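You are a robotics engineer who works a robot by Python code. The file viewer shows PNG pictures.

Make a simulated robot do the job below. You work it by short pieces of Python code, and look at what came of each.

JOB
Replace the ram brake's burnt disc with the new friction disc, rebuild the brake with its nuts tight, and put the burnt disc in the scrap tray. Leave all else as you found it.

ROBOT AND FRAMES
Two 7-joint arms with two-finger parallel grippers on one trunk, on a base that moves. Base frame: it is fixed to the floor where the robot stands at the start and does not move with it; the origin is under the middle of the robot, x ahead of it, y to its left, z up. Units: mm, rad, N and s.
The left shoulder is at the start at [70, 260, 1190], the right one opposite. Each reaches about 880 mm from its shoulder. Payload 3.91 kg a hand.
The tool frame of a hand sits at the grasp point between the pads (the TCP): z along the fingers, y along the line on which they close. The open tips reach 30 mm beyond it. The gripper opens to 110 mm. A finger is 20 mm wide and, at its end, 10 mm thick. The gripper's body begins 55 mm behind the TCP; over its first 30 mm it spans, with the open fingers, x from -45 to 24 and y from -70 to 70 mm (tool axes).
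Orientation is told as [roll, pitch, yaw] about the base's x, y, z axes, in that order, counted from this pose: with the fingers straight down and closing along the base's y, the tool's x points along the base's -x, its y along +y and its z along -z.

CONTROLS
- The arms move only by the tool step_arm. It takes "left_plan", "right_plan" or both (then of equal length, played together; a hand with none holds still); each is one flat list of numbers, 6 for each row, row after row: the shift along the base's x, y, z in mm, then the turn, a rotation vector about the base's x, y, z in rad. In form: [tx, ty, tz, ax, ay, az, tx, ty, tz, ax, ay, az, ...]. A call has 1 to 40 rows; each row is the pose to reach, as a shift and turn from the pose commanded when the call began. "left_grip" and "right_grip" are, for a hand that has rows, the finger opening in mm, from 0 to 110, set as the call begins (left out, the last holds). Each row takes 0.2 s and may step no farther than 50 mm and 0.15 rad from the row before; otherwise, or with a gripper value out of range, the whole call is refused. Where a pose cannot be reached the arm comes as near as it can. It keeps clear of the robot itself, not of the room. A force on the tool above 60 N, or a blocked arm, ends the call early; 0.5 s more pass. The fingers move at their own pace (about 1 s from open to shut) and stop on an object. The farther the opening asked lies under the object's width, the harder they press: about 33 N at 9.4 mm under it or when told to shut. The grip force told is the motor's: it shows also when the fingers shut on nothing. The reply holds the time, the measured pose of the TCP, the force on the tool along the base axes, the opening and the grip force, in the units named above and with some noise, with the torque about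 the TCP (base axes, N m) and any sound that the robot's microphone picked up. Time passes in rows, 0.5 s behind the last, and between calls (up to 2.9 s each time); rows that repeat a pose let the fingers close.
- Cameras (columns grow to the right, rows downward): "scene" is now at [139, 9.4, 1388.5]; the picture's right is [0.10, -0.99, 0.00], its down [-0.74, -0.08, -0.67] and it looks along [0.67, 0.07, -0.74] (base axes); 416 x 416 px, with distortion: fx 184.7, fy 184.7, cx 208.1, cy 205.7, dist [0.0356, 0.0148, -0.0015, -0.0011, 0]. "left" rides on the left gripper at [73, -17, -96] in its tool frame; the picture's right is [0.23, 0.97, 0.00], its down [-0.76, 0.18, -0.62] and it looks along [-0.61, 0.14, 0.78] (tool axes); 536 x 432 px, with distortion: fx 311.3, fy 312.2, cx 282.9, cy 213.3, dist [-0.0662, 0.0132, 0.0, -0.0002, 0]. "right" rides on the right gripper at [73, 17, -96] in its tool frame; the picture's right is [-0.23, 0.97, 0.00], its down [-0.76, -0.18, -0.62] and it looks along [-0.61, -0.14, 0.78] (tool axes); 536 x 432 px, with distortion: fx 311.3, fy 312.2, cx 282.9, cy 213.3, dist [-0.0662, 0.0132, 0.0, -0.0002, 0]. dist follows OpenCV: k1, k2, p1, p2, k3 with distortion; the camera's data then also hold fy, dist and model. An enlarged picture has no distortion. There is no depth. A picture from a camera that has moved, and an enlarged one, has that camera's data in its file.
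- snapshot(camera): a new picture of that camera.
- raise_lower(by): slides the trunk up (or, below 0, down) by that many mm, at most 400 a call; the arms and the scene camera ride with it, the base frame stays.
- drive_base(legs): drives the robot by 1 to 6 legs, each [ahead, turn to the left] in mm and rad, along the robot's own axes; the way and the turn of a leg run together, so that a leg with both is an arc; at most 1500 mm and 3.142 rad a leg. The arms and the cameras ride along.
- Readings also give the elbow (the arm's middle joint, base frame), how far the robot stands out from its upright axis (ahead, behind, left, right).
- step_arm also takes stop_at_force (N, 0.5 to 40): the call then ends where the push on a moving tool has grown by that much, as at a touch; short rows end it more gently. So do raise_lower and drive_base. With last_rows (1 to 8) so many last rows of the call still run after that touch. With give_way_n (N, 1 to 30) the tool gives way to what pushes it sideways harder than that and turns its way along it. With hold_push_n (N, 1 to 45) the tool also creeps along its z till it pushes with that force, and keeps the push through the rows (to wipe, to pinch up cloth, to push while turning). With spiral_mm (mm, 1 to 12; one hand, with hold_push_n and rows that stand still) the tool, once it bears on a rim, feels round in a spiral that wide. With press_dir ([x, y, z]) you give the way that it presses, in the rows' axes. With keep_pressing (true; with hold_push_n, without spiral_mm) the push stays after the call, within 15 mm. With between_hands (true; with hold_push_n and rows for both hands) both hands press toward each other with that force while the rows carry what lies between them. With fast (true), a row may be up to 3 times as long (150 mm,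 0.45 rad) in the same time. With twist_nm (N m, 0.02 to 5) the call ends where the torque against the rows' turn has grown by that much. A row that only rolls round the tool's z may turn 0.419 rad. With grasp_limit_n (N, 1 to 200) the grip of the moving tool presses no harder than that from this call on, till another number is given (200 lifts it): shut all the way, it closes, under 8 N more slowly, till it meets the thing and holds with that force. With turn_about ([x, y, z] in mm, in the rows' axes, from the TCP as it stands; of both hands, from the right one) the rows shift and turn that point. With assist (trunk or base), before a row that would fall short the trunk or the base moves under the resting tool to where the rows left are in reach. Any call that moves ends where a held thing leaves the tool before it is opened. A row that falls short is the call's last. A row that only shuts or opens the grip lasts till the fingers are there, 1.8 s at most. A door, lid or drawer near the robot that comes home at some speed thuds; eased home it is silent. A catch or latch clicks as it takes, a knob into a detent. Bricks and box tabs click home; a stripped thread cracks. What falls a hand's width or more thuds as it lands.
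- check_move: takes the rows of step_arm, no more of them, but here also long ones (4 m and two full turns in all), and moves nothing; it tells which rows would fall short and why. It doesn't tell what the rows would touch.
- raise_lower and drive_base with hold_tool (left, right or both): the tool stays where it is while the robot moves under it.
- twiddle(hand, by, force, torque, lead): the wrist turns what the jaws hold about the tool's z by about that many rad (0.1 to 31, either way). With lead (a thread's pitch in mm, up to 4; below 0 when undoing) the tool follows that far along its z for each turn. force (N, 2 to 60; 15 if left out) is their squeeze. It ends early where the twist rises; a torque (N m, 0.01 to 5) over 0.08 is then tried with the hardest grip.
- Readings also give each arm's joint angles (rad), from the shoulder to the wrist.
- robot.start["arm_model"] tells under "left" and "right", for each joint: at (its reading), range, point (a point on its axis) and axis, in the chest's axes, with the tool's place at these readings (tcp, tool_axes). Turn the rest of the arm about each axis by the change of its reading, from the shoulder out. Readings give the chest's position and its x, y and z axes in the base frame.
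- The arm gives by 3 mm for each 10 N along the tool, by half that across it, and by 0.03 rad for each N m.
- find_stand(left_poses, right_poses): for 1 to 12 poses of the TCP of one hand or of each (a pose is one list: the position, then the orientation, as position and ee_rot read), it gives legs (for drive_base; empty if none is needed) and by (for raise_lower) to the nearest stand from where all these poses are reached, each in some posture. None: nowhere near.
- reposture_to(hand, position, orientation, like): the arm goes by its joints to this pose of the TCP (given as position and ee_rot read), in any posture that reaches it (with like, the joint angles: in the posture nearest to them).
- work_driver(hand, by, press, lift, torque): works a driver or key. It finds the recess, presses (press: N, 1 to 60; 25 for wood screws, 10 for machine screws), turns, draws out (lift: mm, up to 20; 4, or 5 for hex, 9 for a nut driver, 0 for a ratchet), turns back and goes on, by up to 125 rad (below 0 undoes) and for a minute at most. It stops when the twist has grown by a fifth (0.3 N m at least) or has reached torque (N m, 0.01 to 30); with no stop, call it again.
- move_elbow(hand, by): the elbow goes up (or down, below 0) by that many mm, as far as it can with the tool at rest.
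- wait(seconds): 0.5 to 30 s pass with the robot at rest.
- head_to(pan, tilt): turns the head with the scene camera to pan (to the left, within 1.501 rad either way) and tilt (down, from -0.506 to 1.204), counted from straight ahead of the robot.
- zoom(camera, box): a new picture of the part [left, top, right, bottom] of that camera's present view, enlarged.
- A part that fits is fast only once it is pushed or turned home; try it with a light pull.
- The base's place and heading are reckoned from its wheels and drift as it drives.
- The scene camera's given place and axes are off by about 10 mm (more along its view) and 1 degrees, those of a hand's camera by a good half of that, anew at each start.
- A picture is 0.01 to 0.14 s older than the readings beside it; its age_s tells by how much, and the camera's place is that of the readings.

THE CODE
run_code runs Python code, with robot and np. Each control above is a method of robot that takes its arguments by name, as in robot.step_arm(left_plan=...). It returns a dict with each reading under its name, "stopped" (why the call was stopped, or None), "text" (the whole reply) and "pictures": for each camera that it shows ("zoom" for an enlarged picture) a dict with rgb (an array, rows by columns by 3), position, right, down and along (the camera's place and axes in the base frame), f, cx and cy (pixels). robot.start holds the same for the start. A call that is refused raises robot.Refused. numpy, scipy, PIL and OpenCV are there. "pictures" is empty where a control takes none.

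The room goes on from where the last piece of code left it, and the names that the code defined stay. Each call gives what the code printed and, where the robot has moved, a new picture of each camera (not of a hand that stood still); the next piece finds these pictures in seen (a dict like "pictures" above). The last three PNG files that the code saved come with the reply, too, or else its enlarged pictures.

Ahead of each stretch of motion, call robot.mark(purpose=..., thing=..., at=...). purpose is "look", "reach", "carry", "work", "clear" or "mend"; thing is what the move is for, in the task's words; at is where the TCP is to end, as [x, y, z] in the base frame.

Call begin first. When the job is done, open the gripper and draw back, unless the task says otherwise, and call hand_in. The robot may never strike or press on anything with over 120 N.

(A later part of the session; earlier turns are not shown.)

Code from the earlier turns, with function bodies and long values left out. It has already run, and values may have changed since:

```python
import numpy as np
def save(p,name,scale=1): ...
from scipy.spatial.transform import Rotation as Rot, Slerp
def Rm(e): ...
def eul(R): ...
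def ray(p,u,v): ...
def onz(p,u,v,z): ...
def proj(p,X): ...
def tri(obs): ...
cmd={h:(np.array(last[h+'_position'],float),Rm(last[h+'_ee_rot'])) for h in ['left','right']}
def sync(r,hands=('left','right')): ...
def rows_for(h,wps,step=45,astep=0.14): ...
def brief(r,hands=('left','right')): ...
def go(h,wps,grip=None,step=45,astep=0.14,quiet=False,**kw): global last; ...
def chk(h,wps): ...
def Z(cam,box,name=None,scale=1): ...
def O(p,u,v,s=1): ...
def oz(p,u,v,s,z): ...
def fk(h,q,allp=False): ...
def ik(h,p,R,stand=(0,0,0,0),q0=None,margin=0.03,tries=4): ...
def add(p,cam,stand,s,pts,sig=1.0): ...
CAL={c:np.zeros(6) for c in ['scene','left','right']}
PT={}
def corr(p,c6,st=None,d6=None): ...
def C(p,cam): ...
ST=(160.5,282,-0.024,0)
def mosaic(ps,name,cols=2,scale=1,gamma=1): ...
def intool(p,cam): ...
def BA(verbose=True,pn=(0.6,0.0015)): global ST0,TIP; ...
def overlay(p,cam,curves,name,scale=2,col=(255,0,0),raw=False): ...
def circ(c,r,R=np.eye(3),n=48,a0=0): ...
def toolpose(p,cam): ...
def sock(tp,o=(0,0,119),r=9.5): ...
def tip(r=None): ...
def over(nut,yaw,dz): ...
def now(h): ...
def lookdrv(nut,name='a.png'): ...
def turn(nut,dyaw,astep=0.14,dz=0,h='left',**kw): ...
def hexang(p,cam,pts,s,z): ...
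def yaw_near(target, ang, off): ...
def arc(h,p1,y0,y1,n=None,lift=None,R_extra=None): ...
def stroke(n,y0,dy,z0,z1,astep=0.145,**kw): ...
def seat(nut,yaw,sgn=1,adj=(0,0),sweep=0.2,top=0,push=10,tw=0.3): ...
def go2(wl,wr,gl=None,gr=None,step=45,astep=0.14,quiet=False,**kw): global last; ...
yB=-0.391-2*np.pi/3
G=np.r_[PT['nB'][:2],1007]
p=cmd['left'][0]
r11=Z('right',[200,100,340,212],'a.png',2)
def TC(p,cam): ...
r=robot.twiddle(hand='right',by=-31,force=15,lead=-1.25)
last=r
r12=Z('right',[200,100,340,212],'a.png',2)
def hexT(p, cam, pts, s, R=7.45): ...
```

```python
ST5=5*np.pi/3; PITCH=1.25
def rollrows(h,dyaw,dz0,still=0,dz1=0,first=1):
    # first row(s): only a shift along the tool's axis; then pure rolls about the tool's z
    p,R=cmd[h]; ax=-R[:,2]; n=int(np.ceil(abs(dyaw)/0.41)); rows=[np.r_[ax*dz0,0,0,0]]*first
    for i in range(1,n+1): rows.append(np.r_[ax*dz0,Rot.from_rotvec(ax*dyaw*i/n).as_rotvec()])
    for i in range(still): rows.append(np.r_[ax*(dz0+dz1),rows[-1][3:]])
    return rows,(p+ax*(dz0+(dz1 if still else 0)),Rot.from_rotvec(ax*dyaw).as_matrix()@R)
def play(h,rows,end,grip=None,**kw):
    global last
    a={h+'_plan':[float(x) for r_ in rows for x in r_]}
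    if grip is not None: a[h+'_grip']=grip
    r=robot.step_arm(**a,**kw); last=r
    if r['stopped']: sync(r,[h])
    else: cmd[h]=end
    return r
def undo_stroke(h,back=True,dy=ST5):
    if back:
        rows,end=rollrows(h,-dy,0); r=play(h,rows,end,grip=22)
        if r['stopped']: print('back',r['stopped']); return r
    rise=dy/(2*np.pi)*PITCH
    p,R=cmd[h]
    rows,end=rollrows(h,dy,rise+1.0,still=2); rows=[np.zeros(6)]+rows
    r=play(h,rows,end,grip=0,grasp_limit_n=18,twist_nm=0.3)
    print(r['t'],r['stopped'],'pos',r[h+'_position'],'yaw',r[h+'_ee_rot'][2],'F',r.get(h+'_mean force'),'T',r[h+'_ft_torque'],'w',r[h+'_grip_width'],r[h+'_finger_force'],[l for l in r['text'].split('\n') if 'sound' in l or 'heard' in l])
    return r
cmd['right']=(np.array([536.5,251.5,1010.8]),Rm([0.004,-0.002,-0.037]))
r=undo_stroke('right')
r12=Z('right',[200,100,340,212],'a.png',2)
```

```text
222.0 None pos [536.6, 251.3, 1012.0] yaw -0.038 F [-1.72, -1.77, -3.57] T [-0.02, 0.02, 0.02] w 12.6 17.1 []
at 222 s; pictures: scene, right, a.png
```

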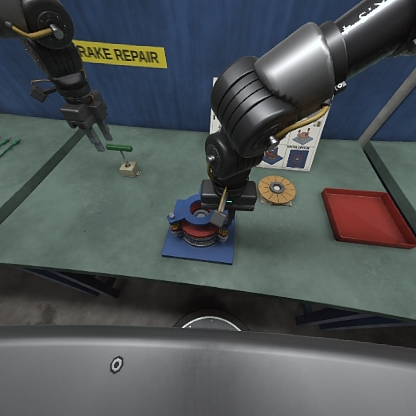

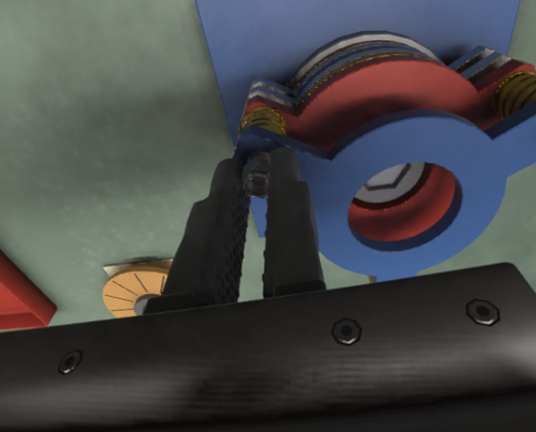

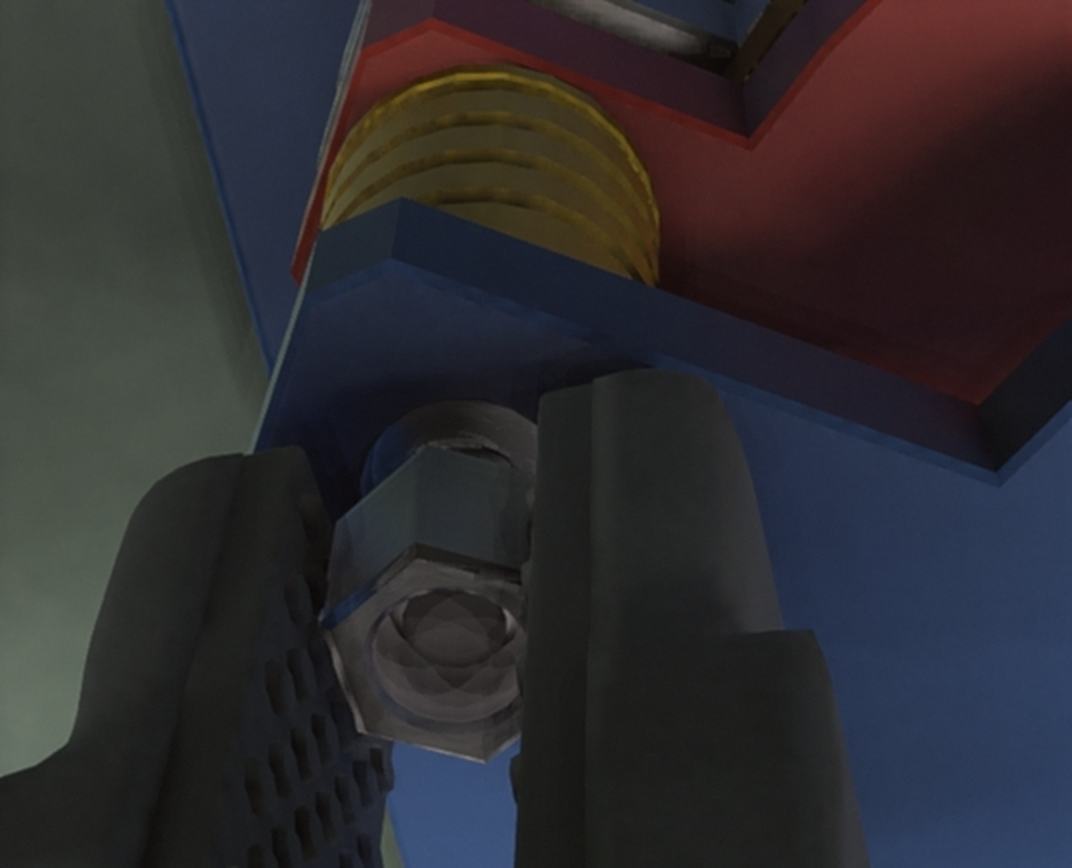

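```python
def undo_stroke(h,back=True,dy=ST5,drop=1.0):
    if back:
        rows,end=rollrows(h,-dy,-drop); r=play(h,[np.zeros(6)]+rows,end,grip=22)
        if r['stopped']: print('back',r['stopped']); return r
    rise=dy/(2*np.pi)*PITCH
    rows,end=rollrows(h,dy,rise+1.0,still=2); rows=[np.zeros(6)]+rows
    r=play(h,rows,end,grip=0,grasp_limit_n=18,twist_nm=0.3)
    print(r['t'],r['stopped'],'pos',r[h+'_position'],'cmdz',cmd[h][0][2].round(1),'yaw',r[h+'_ee_rot'][2],'F',r.get(h+'_mean force'),'T',r[h+'_ft_torque'],'w',r[h+'_grip_width'],r[h+'_finger_force'],[l for l in r['text'].split('\n') if 'sound' in l or 'heard' in l])
    return r
def undo(h,nmax):
    for i in range(nmax):
        r=undo_stroke(h)
        if r['stopped'] or r[h+'_mean force'][2]>-1.3: break
    return r
r=undo('right',4)
r12=Z('right',[200,100,340,212],'a.png',2)
```

```text
229.7 None pos [536.3, 251.0, 1015.8] cmdz 1013.9 yaw -0.034 F [-0.23, -0.02, 0.36] T [-0.02, 0.0, -0.01] w 12.5 16.2 []
at 230 s; pictures: scene, a.png
```

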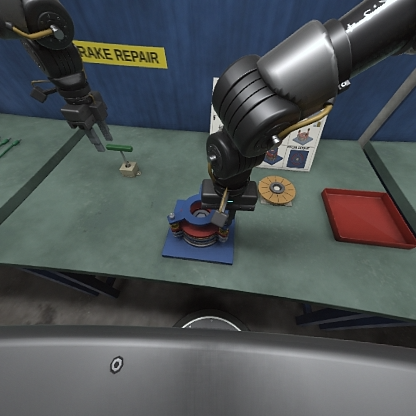

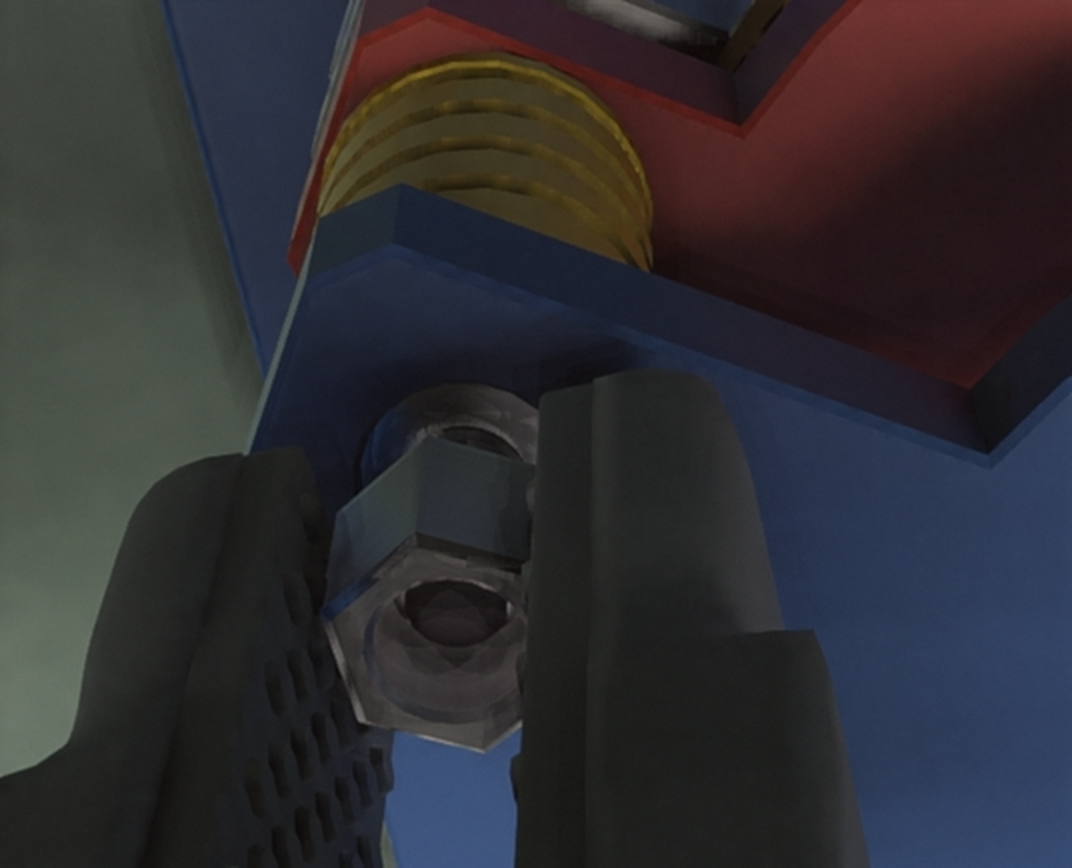

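```python
def yawof(h,near):
    y=eul(cmd[h][1])[2]; return near+((y-near+np.pi)%(2*np.pi)-np.pi)
def path(h,pts,y0,y1,n=None,step=40,astep=0.145,tilt=(0,0)):
    # smooth path through pts (from the commanded place), yaw spread evenly
    from scipy.interpolate import PchipInterpolator
    P=np.array([cmd[h][0]]+[np.array(p,float) for p in pts]); s=np.r_[0,np.cumsum(np.maximum(np.linalg.norm(np.diff(P,axis=0),axis=1),1e-3))]
    f=PchipInterpolator(s,P); n=n or int(np.ceil(max(abs(y1-y0)/astep,s[-1]/step*1.15,2)))
    return [(f(s[-1]*i/n),[tilt[0],tilt[1],y0+(y1-y0)*i/n],49.9) for i in range(1,n+1)]
def via(h,pre,pts,y0,y1,post=(),**kw):
    sv=cmd[h]
    if pre: cmd[h]=(np.array(pre[-1][0],float),sv[1])
    w=list(pre)+path(h,pts,y0,y1,**kw)+list(post); cmd[h]=sv; return w
YP=-3.245
PARKN={'nB':np.array([520,115.]),'nC':np.array([590,107.]),'nA':np.array([555,111.])}
robot.mark(purpose='carry',thing='front right nut to the bench',at=[520,115,882])
p=cmd['right'][0]
r=go('right',[(p+[0,0,12],None,4)],stop_at_force=4)
if not r['stopped']:
    cmd['right']=((cmd['right'][0]+[0,0,0.8]),cmd['right'][1])
    r=go('right',via('right',[],[[530,190,1030],[521,125,970],[520,115,895]],-0.037,YP),astep=0.1499)
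    r=go('right',[([520,115,877],None,3)],stop_at_force=3)
r13=Z('right',[200,100,340,212],'a.png',2)
```

```text
t=230.7 stopped=None
 right pos [536.2, 252.1, 1025.6] rot [0.009, -0.006, -0.038] F [-0.9, 0.7, -0.3] T [0.01, 0.0, 0.0] w 12.5 ff 16.7 
  right joints allow a turn about the tool's z of: [5.585, -0.349]
t=235.7 stopped=None
 right pos [521.3, 113.9, 893.7] rot [0.0, -0.004, 3.041] F [-0.1, -0.4, -1.0] T [-0.01, -0.02, -0.02] w 12.5 ff 17.5 
  right joints allow a turn about the tool's z of: [2.443, -3.316]
t=237.7 stopped=stopped in row 7 (right hand): the force on the tool changed by as much as was asked; the commanded pose now lies on the row's line, as far along as the tool got
 right pos [521.4, 113.9, 880.7] rot [0.0, -0.001, 3.044] F [0.1, 0.8, 0.9] T [0.04, -0.01, -0.02] w 12.4 ff 16.2 
  right joints allow a turn about the tool's z of: [2.443, -3.316] | stopped in row 7 (right hand): the force on the tool changed by as much as was asked; the commanded pose now lies on the row's line, as far along as the tool got
at 238 s; pictures: scene, right, a.png
```

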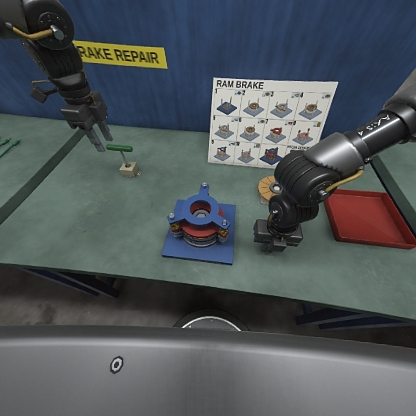

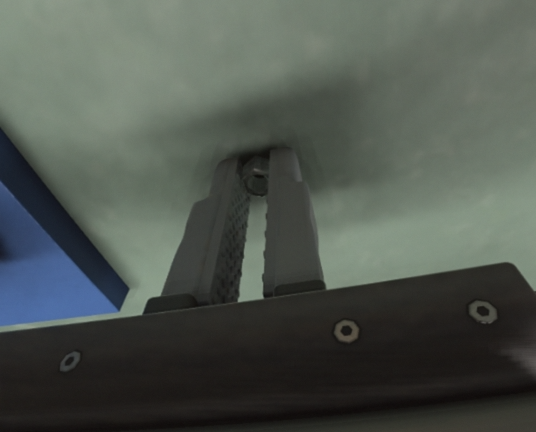

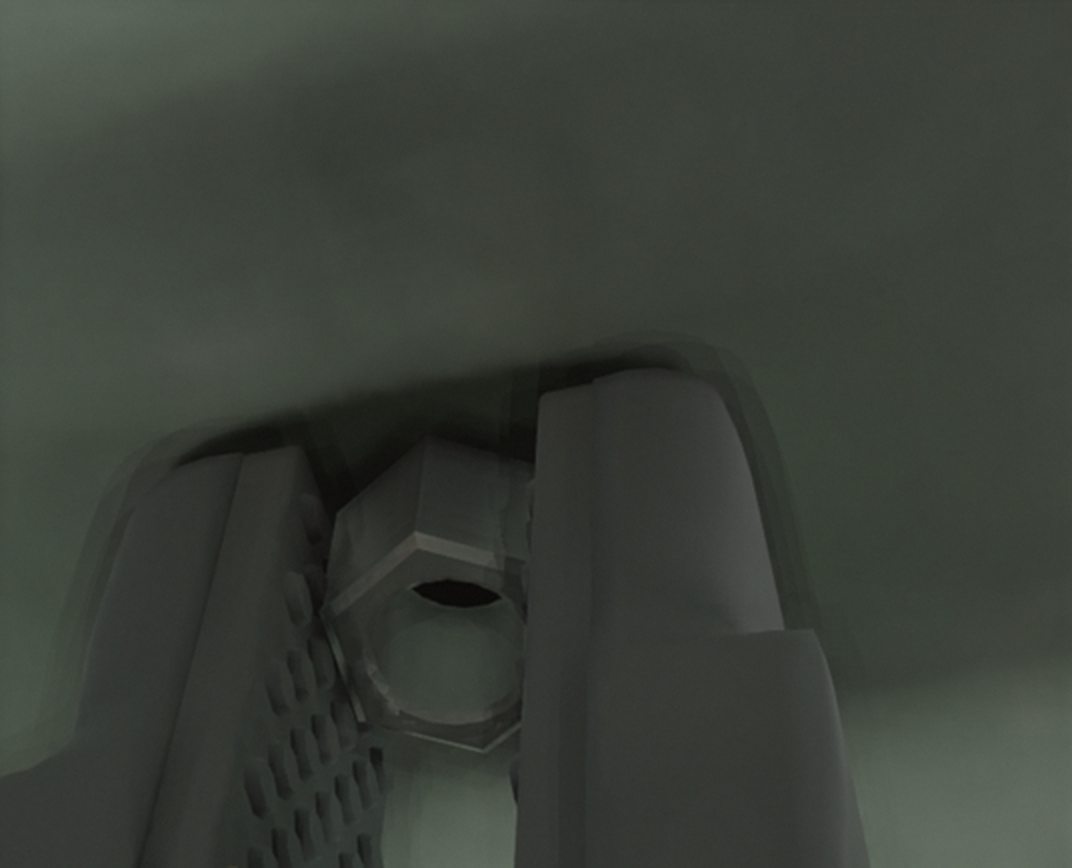

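```python
sc=C(seen['scene'],'scene'); ps=[]
for nm in ('nC','nA','nB'):
    uv=proj(sc,PT[nm])[0]; ps.append(Z('scene',[uv[0]-7,uv[1]-6,uv[0]+7,uv[1]+8]))
mosaic(ps,'a.png',cols=3); print([p['f'] for p in ps])
```

```text
[3071.0, 3071.0, 3071.0]
at 238 s; pictures: a.png
```

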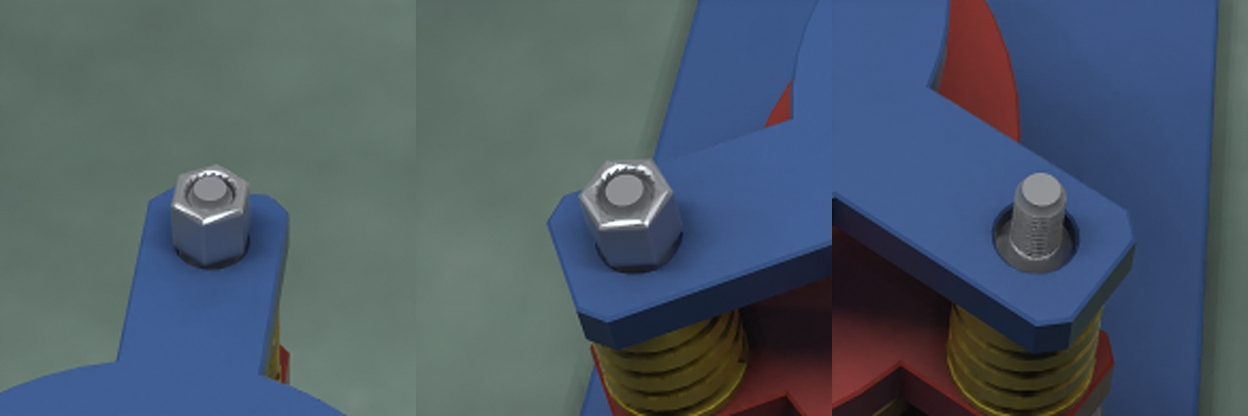

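```python
aC=hexang(ps[0],'scene',[(178,175),(217,164),(248,179),(243,210),(202,223),(171,204)],1,988); aA=hexang(ps[1],'scene',[(191,160),(237,159),(257,192),(229,228),(185,228),(164,193)],1,988); print(aC,aA)
PARK={'nB':np.array([520.8,114.3,880.9])}
cmd['right']=(PARK['nB'].copy(),Rm([0,0,YP]))
yC=yaw_near(-5.5,aC[0],0); print(yC, ik('right',np.r_[PT['nC'][:2],1007],Rm([0,0,yC]),ST,q0=[1.95,-.06,-1.9,1.6,-1.2,.4,2.5]))
G=np.r_[PT['nC'][:2],1006.5]
robot.mark(purpose='reach',thing='back nut',at=G.tolist())
p=cmd['right'][0]
w=via('right',[(p,None),(p,None),(p+[0,0,25],None)],[[540,140,1000],[600,230,1045],G+[0,0,30]],YP,yC,post=[(G,None,8)])
r=go('right',w,grip=24,astep=0.1499)
r14=Z('right',[200,100,340,212],'a.png',2)
```

```text
(np.float64(-0.11018747368773629), np.float64(7.297411223158252), array([661.49, 306.63, 988.  ])) (np.float64(-0.48260247742983037), np.float64(7.33802701660554), array([549.84, 387.84, 988.  ]))
-5.346175229670725 (np.float64(0.00022008913745019554), array([ 2.  , -0.13, -1.95,  1.49, -1.17,  0.46,  2.24]))
t=242.8 stopped=None
 right pos [662.3, 307.3, 1004.3] rot [0.006, 0.002, 0.942] F [0.2, -1.1, -0.7] T [-0.01, -0.02, 0.0] w 24.4 ff 0.1 
  right joints allow a turn about the tool's z of: [0.873, -2.967]
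at 243 s; pictures: scene, right, a.png
```

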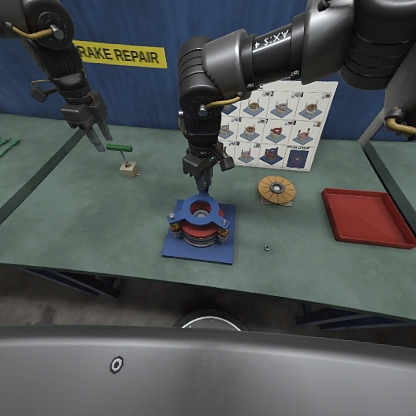

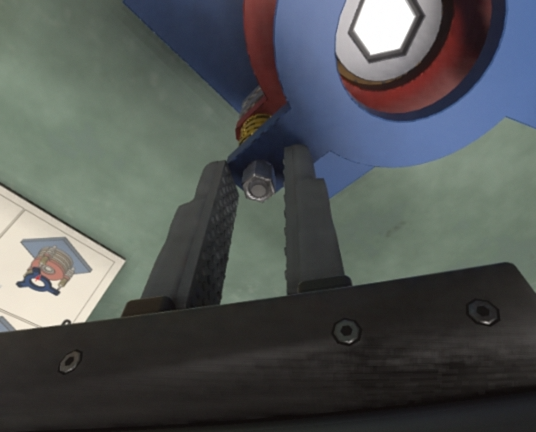

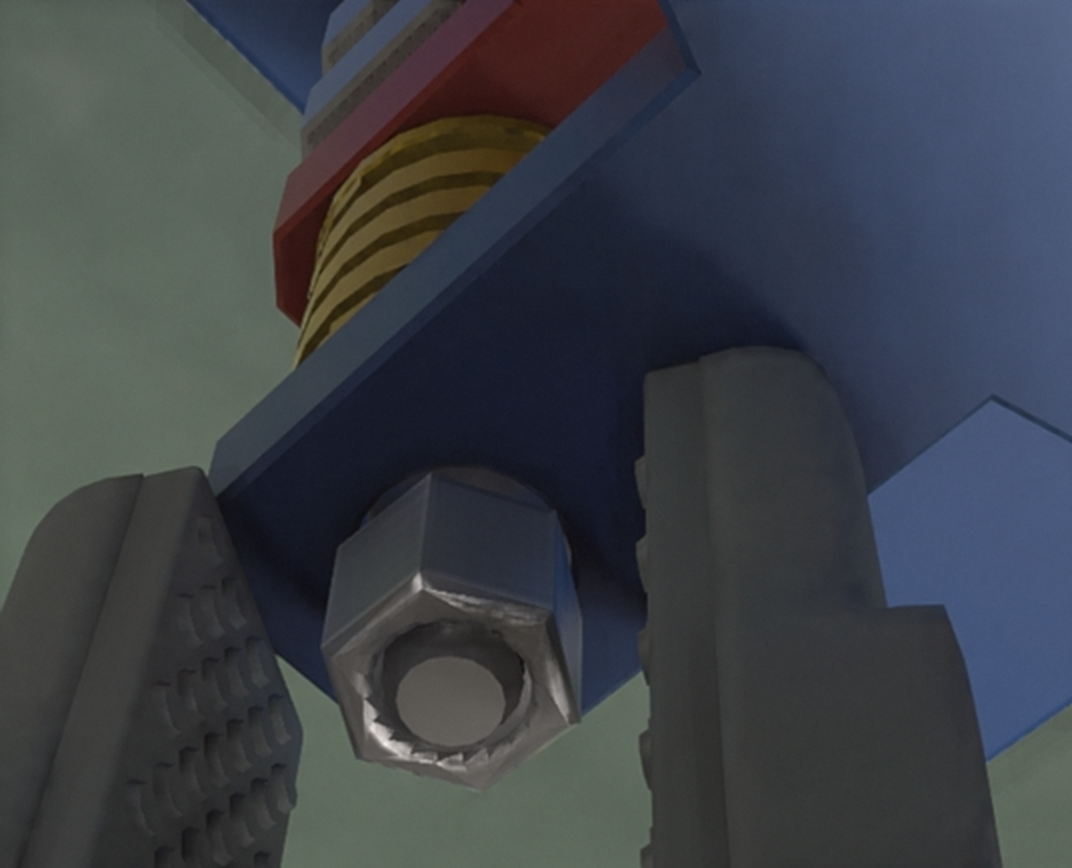

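```python
print(oz(TC(r14,'right'),451,700,2,18), now('right')[0], last['right_joint angles'])
rows=[]
for i in range(1,14): rows+=[0,0,0,0,0,0.4*i]
print(robot.check_move(right_plan=rows)['text'])
```

```text
[-1.22 -0.52 18.  ] [ 662.79  307.18 1005.53] [2.028, -0.14, -2.002, 1.508, -1.098, 0.487, 2.269]
every row is in reach
at 243 s; pictures: scene
```

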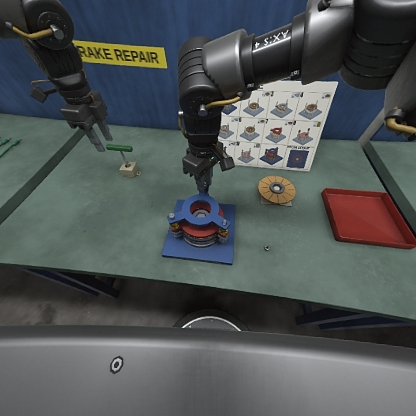

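```python
robot.mark(purpose='work',thing='back nut',at=(G+[0,0,7]).tolist())
def first_stroke(h,shift,dy=ST5):
    rise=dy/(2*np.pi)*PITCH; p,R=cmd[h]
    rows,end=rollrows(h,dy,rise+1.0,still=2); sh=np.r_[shift,0,0,0]
    rows=[sh,sh]+[r_+sh for r_ in rows]
    r=play(h,rows,(end[0]+shift,end[1]),grip=0,grasp_limit_n=18,twist_nm=0.3)
    print(r['t'],r['stopped'],'pos',r[h+'_position'],'cmdz',cmd[h][0][2].round(1),'yaw',r[h+'_ee_rot'][2],'F',r.get(h+'_mean force'),'T',r[h+'_ft_torque'],'w',r[h+'_grip_width'],r[h+'_finger_force'])
    return r
r=first_stroke('right',cmd['right'][1]@np.array([-0.9,-0.4,0]))
if not r['stopped'] and r['right_mean force'][2]<-1.3: r=undo('right',6)
r15=Z('right',[200,100,340,212],'a.png',2)
```

```text
246.4 None pos [663.1, 306.6, 1007.8] cmdz 1008.5 yaw -0.109 F [2.18, -1.56, 0.59] T [0.02, 0.0, 0.01] w 12.4 17.2
at 246 s; pictures: scene, right, a.png
```

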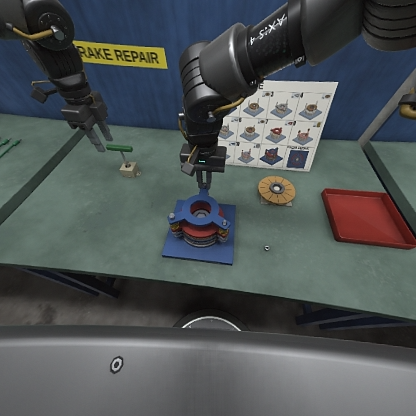

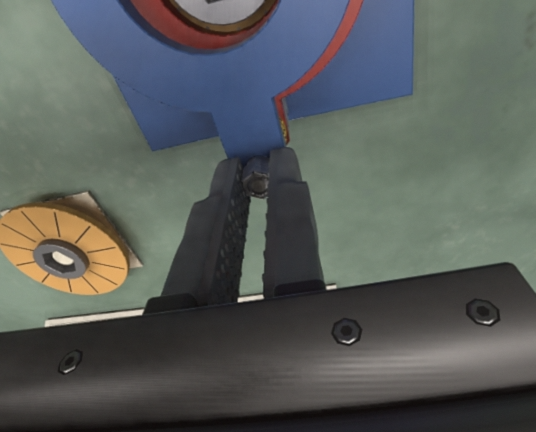

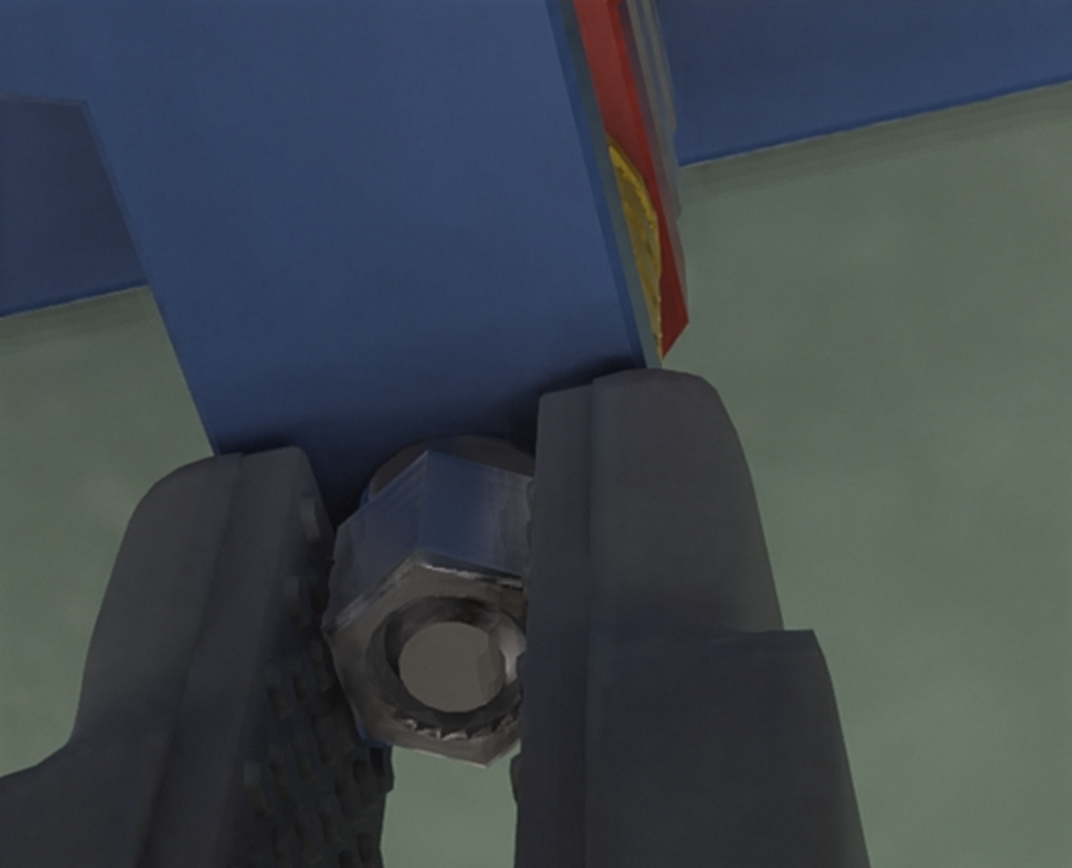

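```python
for i in range(3):
    r=undo_stroke('right')
    if r['stopped']: break
r=undo('right',2)
r15=Z('right',[200,100,340,212],'a.png',2)
```

```text
254.3 None pos [663.1, 306.7, 1009.1] cmdz 1009.6 yaw -0.108 F [1.78, -0.99, -2.36] T [-0.05, -0.04, 0.01] w 12.4 15.4 []
262.4 None pos [662.6, 307.4, 1008.7] cmdz 1010.6 yaw -0.104 F [1.24, -2.78, -2.0] T [-0.03, -0.09, -0.03] w 12.6 16.5 []
270.3 None pos [663.2, 306.9, 1011.5] cmdz 1011.7 yaw -0.103 F [1.61, -2.69, -2.23] T [-0.03, -0.06, 0.01] w 12.5 15.0 []
278.5 None pos [662.4, 307.1, 1011.3] cmdz 1012.7 yaw -0.101 F [1.34, -2.61, -4.78] T [-0.01, -0.02, -0.02] w 12.6 15.7 []
287.4 None pos [662.4, 307.0, 1012.2] cmdz 1013.7 yaw -0.104 F [0.96, 0.39, 0.16] T [0.0, 0.02, -0.03] w 12.4 17.0 []
at 287 s; pictures: scene, right, a.png
```

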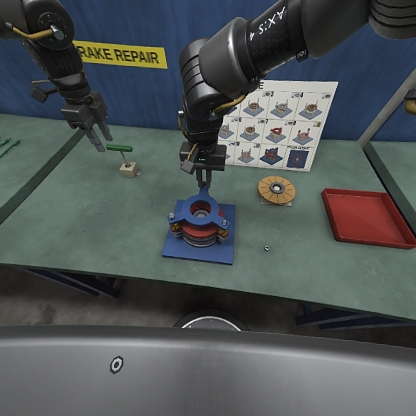

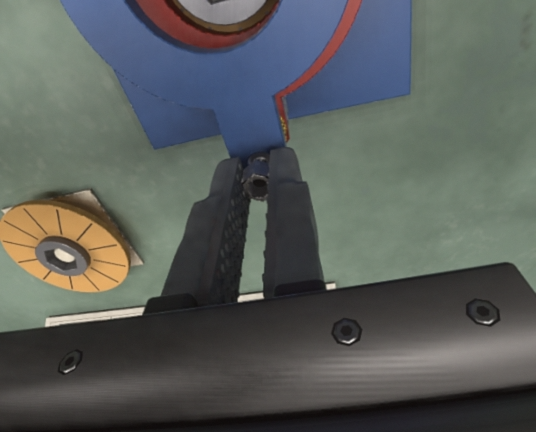

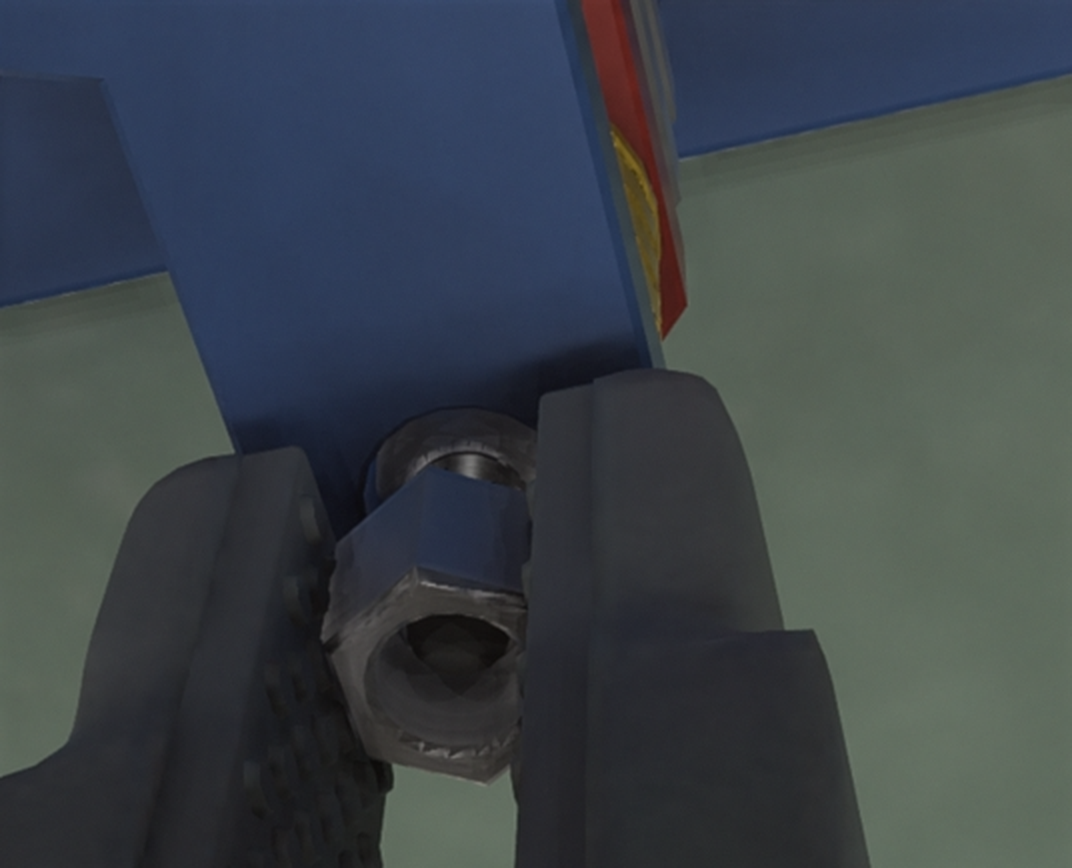

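```python
def park_nut(nm,xy,y0,mid):
    robot.mark(purpose='carry',thing={'nC':'back','nA':'front left'}[nm]+' nut to the bench',at=[xy[0],xy[1],881])
    p=cmd['right'][0]
    r=go('right',[(p+[0,0,13],None,4.5)],stop_at_force=4)
    if r['stopped']: return r
    r=go('right',via('right',[],mid+[[xy[0],xy[1],892]],y0,YP),astep=0.1499)
    r=go('right',[([xy[0],xy[1],876],None,3)],stop_at_force=3)
    t_,_=now('right'); q=(t_+np.array(r['right_position']))/2
    PARK[nm]=np.array([(q[0]+2*xy[0])/3,(q[1]+2*xy[1])/3,q[2]]); cmd['right']=(np.array([xy[0],xy[1],q[2]]),Rm([0,0,YP])); print(PARK[nm])
    return r
r=park_nut('nC',(590,107),yC+ST5,[[640,230,1030],[598,125,975]])
r13=Z('right',[200,100,340,212],'a.png',2)
```

```text
t=288.4 stopped=None
 right pos [660.1, 307.0, 1025.9] rot [0.004, -0.004, -0.106] F [0.7, -0.6, -0.2] T [0.01, -0.01, 0.01] w 12.3 ff 16.0 
  right joints allow a turn about the tool's z of: [6.109, -0.349]
t=293.3 stopped=None
 right pos [590.2, 107.9, 891.1] rot [-0.001, -0.002, 3.042] F [-0.5, -0.9, 0.1] T [0.03, 0.01, -0.01] w 12.3 ff 16.0 
  right joints allow a turn about the tool's z of: [2.793, -3.142]
t=295.1 stopped=stopped in row 6 (right hand): the force on the tool changed by as much as was asked; the commanded pose now lies on the row's line, as far along as the tool got
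 right pos [589.9, 107.8, 880.2] rot [0.0, -0.004, 3.046] F [-0.2, 1.0, 0.6] T [0.03, -0.03, -0.02] w 12.3 ff 16.4 
  right joints allow a turn about the tool's z of: [2.793, -3.142] | stopped in row 6 (right hand): the force on the tool changed by as much as was asked; the commanded pose now lies on the row's line, as far along as the tool got
[589.8  107.31 880.02]
at 295 s; pictures: scene, right, a.png
```

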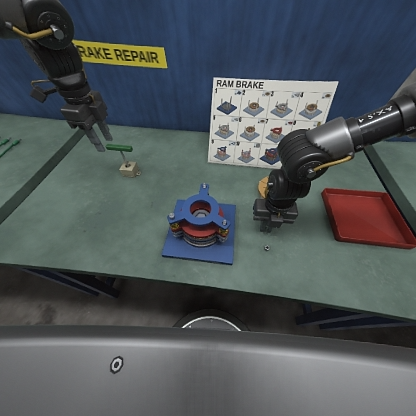

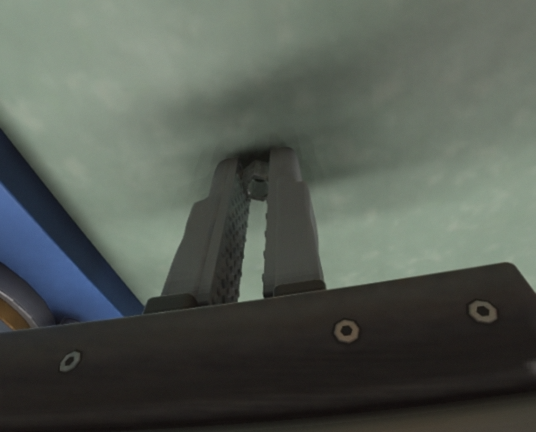

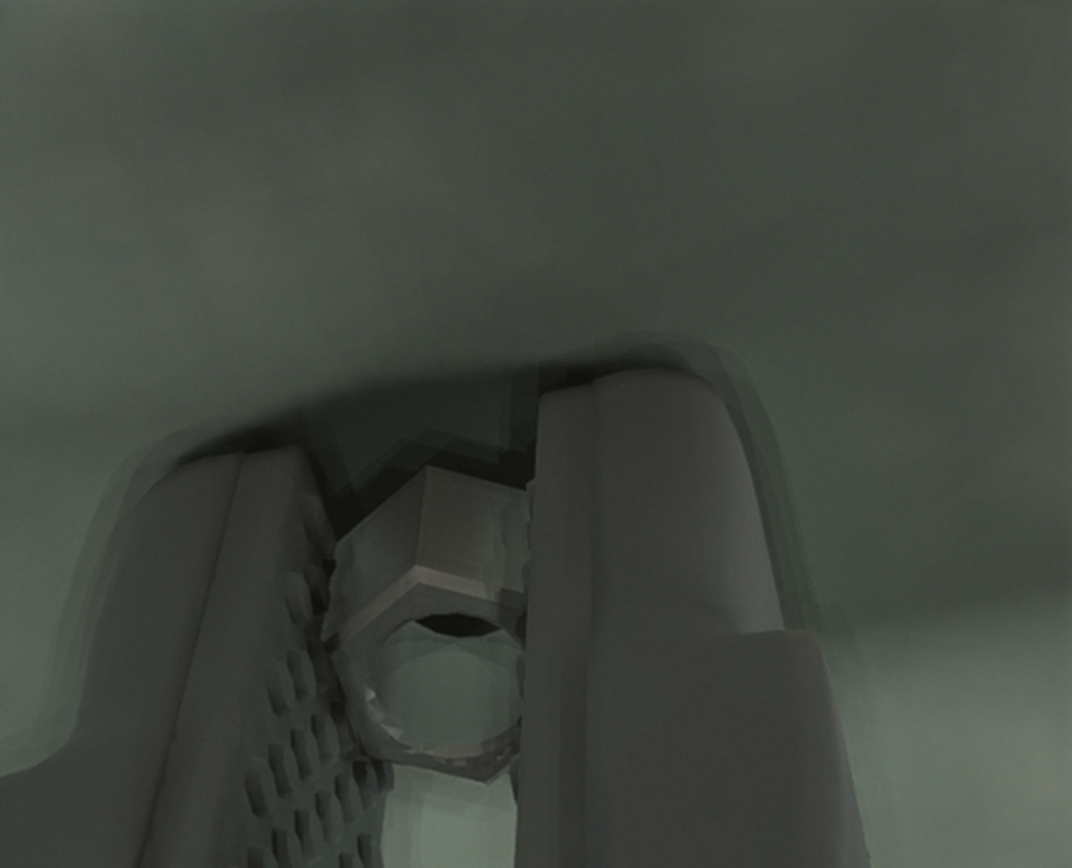

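```python
yA=yaw_near(-4.7,aA[0],0); print(yA)
G=np.r_[PT['nA'][:2],1007]
robot.mark(purpose='reach',thing='front left nut',at=G.tolist())
p=cmd['right'][0]
w=via('right',[(p,None),(p,None),(p+[0,0,25],None)],[[585,125,1000],[572,200,1050],[555,340,1050],G+[0,0,28]],YP,yA,post=[(G,None,8)])
r=go('right',w,grip=24,astep=0.1499)
r14=Z('right',[200,100,340,212],'a.png',2); print(last['right_joint angles'])
```

```text
-4.671392682216221
t=299.4 stopped=None
 right pos [550.7, 387.2, 1006.8] rot [0.006, -0.003, 1.616] F [-0.6, -0.3, -0.1] T [-0.02, 0.0, 0.01] w 24.3 ff 0.2 
  right joints allow a turn about the tool's z of: [1.047, -1.222]
[2.063, -0.307, -1.833, 1.669, -1.1, 0.428, 1.948]
at 299 s; pictures: scene, right, a.png
```

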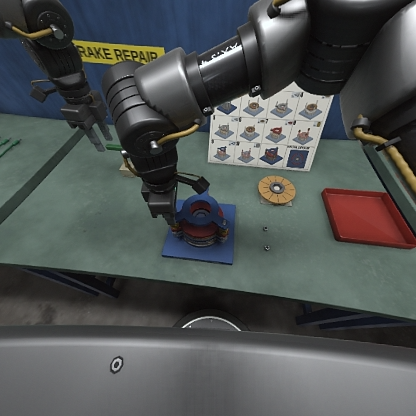

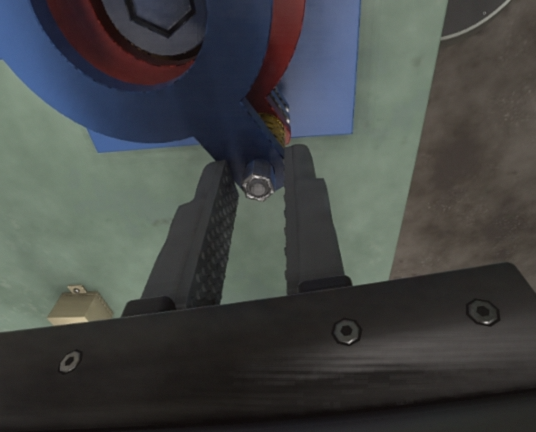

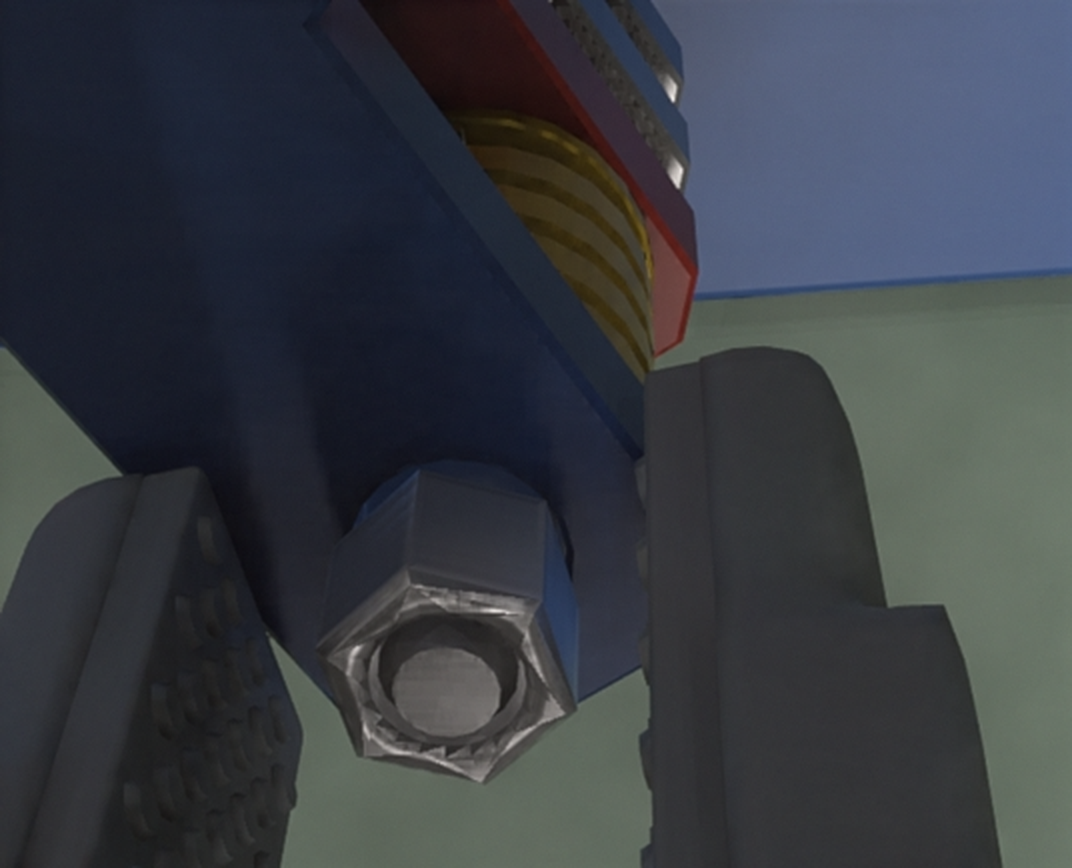

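```python
off=oz(TC(r14,'right'),446,691,2,19); print(off)
rows=[]
for i in range(1,13): rows+=[0,0,0,0,0,0.395*i]
t=robot.check_move(right_plan=rows)['text']; print(t)
if 'every row' in t:
    robot.mark(purpose='work',thing='front left nut',at=(G+[0,0,7]).tolist())
    r=first_stroke('right',cmd['right'][1]@np.r_[off[:2]*0.6,0],dy=4.72); print(last['right_joint angles'])
```

```text
[-1.22 -0.87 19.  ]
every row is in reach
303.6 None pos [549.7, 390.1, 1008.8] cmdz 1008.9 yaw 0.05 F [1.12, -2.43, 0.51] T [-0.06, -0.06, 0.0] w 12.2 17.2
[2.168, -0.339, -1.948, 1.693, -0.918, 0.482, -2.702]
at 304 s; pictures: scene, right
```

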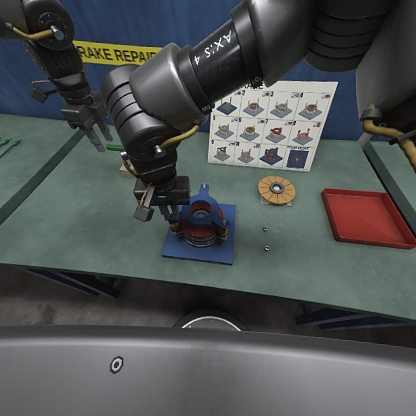

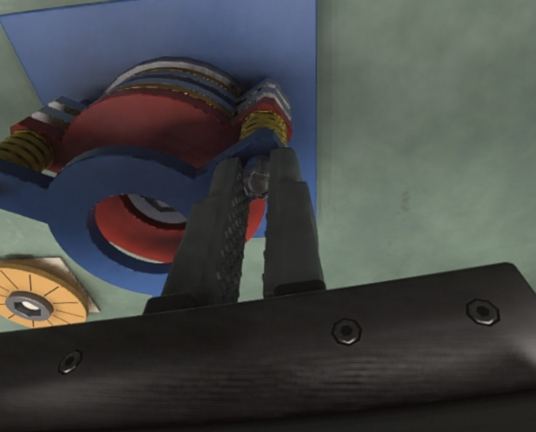

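```python
for i in range(5):
    r=undo_stroke('right'); print('   ',last['right_joint angles'])
    if r['stopped'] or np.linalg.norm(np.array(r['right_position'][:2])-PT['nA'][:2])>3.5: break
    if i>=3 and r['right_mean force'][2]>-1.3: break
r15=Z('right',[200,100,340,212],'a.png',2)
```

```text
311.6 None pos [551.9, 389.0, 1009.6] cmdz 1010.0 yaw 0.054 F [2.86, -2.11, -1.59] T [-0.03, -0.07, 0.03] w 12.6 16.0 []
    [2.192, -0.346, -1.972, 1.696, -0.878, 0.497, -2.691]
319.7 None pos [550.3, 388.9, 1009.3] cmdz 1011.0 yaw 0.055 F [-1.14, -3.19, -2.86] T [0.01, -0.01, -0.01] w 12.7 17.0 []
    [2.187, -0.344, -1.967, 1.696, -0.885, 0.497, -2.697]
327.8 None pos [552.5, 388.5, 1012.0] cmdz 1012.1 yaw 0.056 F [1.6, -2.65, -2.67] T [-0.07, -0.05, -0.02] w 12.5 16.3 []
    [2.171, -0.337, -1.946, 1.689, -0.92, 0.492, -2.71]
336.1 None pos [551.5, 387.8, 1011.4] cmdz 1013.1 yaw 0.055 F [1.12, -3.01, -0.88] T [-0.05, -0.07, 0.01] w 12.4 16.7 []
    [2.189, -0.342, -1.969, 1.696, -0.88, 0.499, -2.693]
at 336 s; pictures: scene, a.png
```

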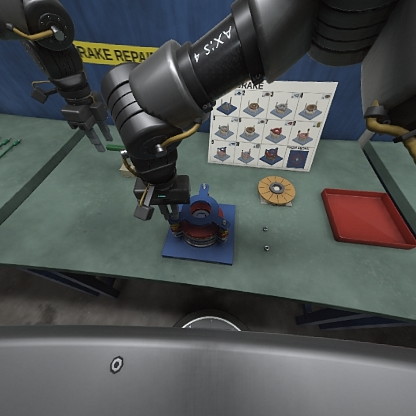

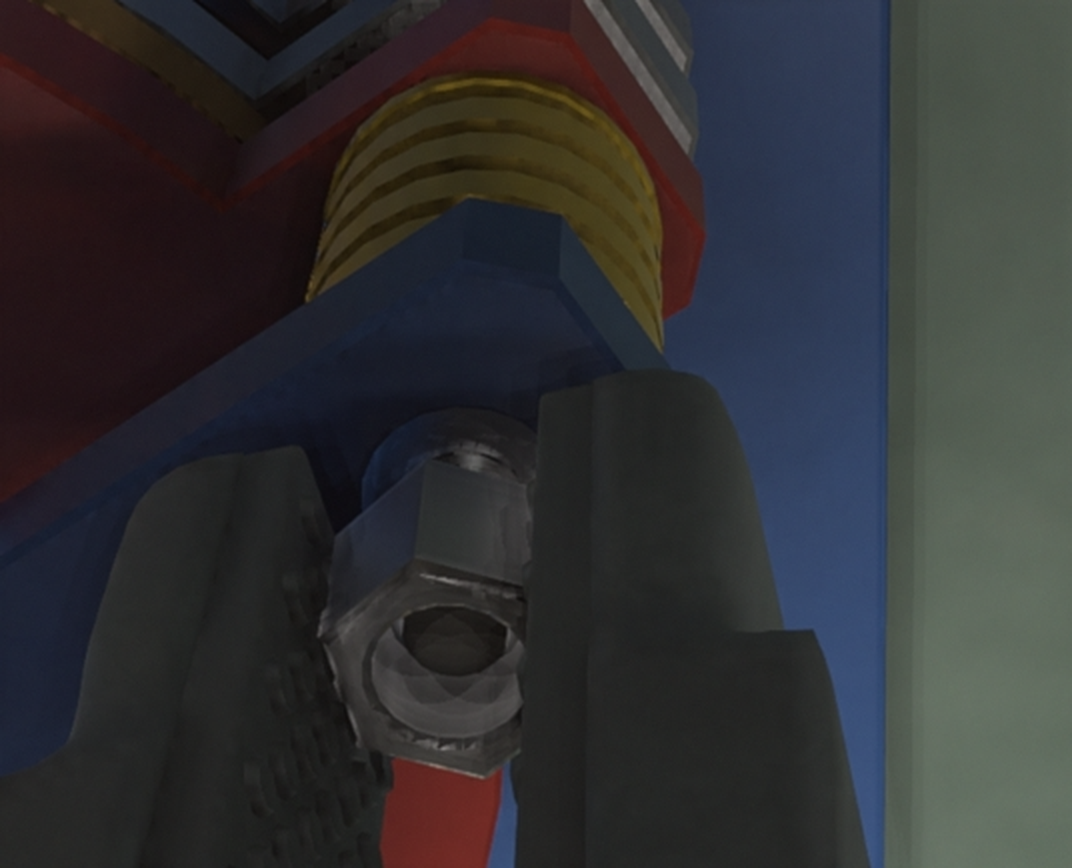

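```python
r=undo_stroke('right',dy=np.pi,drop=0.6)
if not r['stopped'] and r['right_mean force'][2]>-1.3:
    r=park_nut('nA',(555,111),0.05,[[553,330,1040],[553,200,1035],[555,122,970]])
r13=Z('right',[200,100,340,212],'a.png',2)
```

```text
342.2 None pos [549.9, 389.0, 1014.0] cmdz 1014.1 yaw 0.053 F [2.23, -1.91, 0.03] T [-0.05, -0.07, -0.02] w 12.7 16.5 []
t=343.3 stopped=None
 right pos [549.3, 389.2, 1027.3] rot [0.005, -0.004, 0.049] F [0.3, -0.4, -0.1] T [-0.02, 0.01, -0.01] w 12.7 ff 17.3 
  right joints allow a turn about the tool's z of: [5.76, -0.175]
t=348.5 stopped=None
 right pos [554.7, 111.6, 891.5] rot [0.001, -0.004, 3.04] F [-1.2, 0.0, -0.1] T [0.02, 0.01, -0.02] w 12.7 ff 17.0 
  right joints allow a turn about the tool's z of: [2.618, -3.316]
t=350.3 stopped=stopped in row 6 (right hand): the force on the tool changed by as much as was asked; the commanded pose now lies on the row's line, as far along as the tool got
 right pos [554.5, 113.0, 880.1] rot [0.001, -0.003, 3.042] F [-0.8, -0.3, -0.2] T [-0.03, -0.01, 0.0] w 12.7 ff 17.1 
  right joints allow a turn about the tool's z of: [2.618, -3.316] | stopped in row 6 (right hand): the force on the tool changed by as much as was asked; the commanded pose now lies on the row's line, as far along as the tool got
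[554.83 111.45 879.51]
at 350 s; pictures: scene, right, a.png
```

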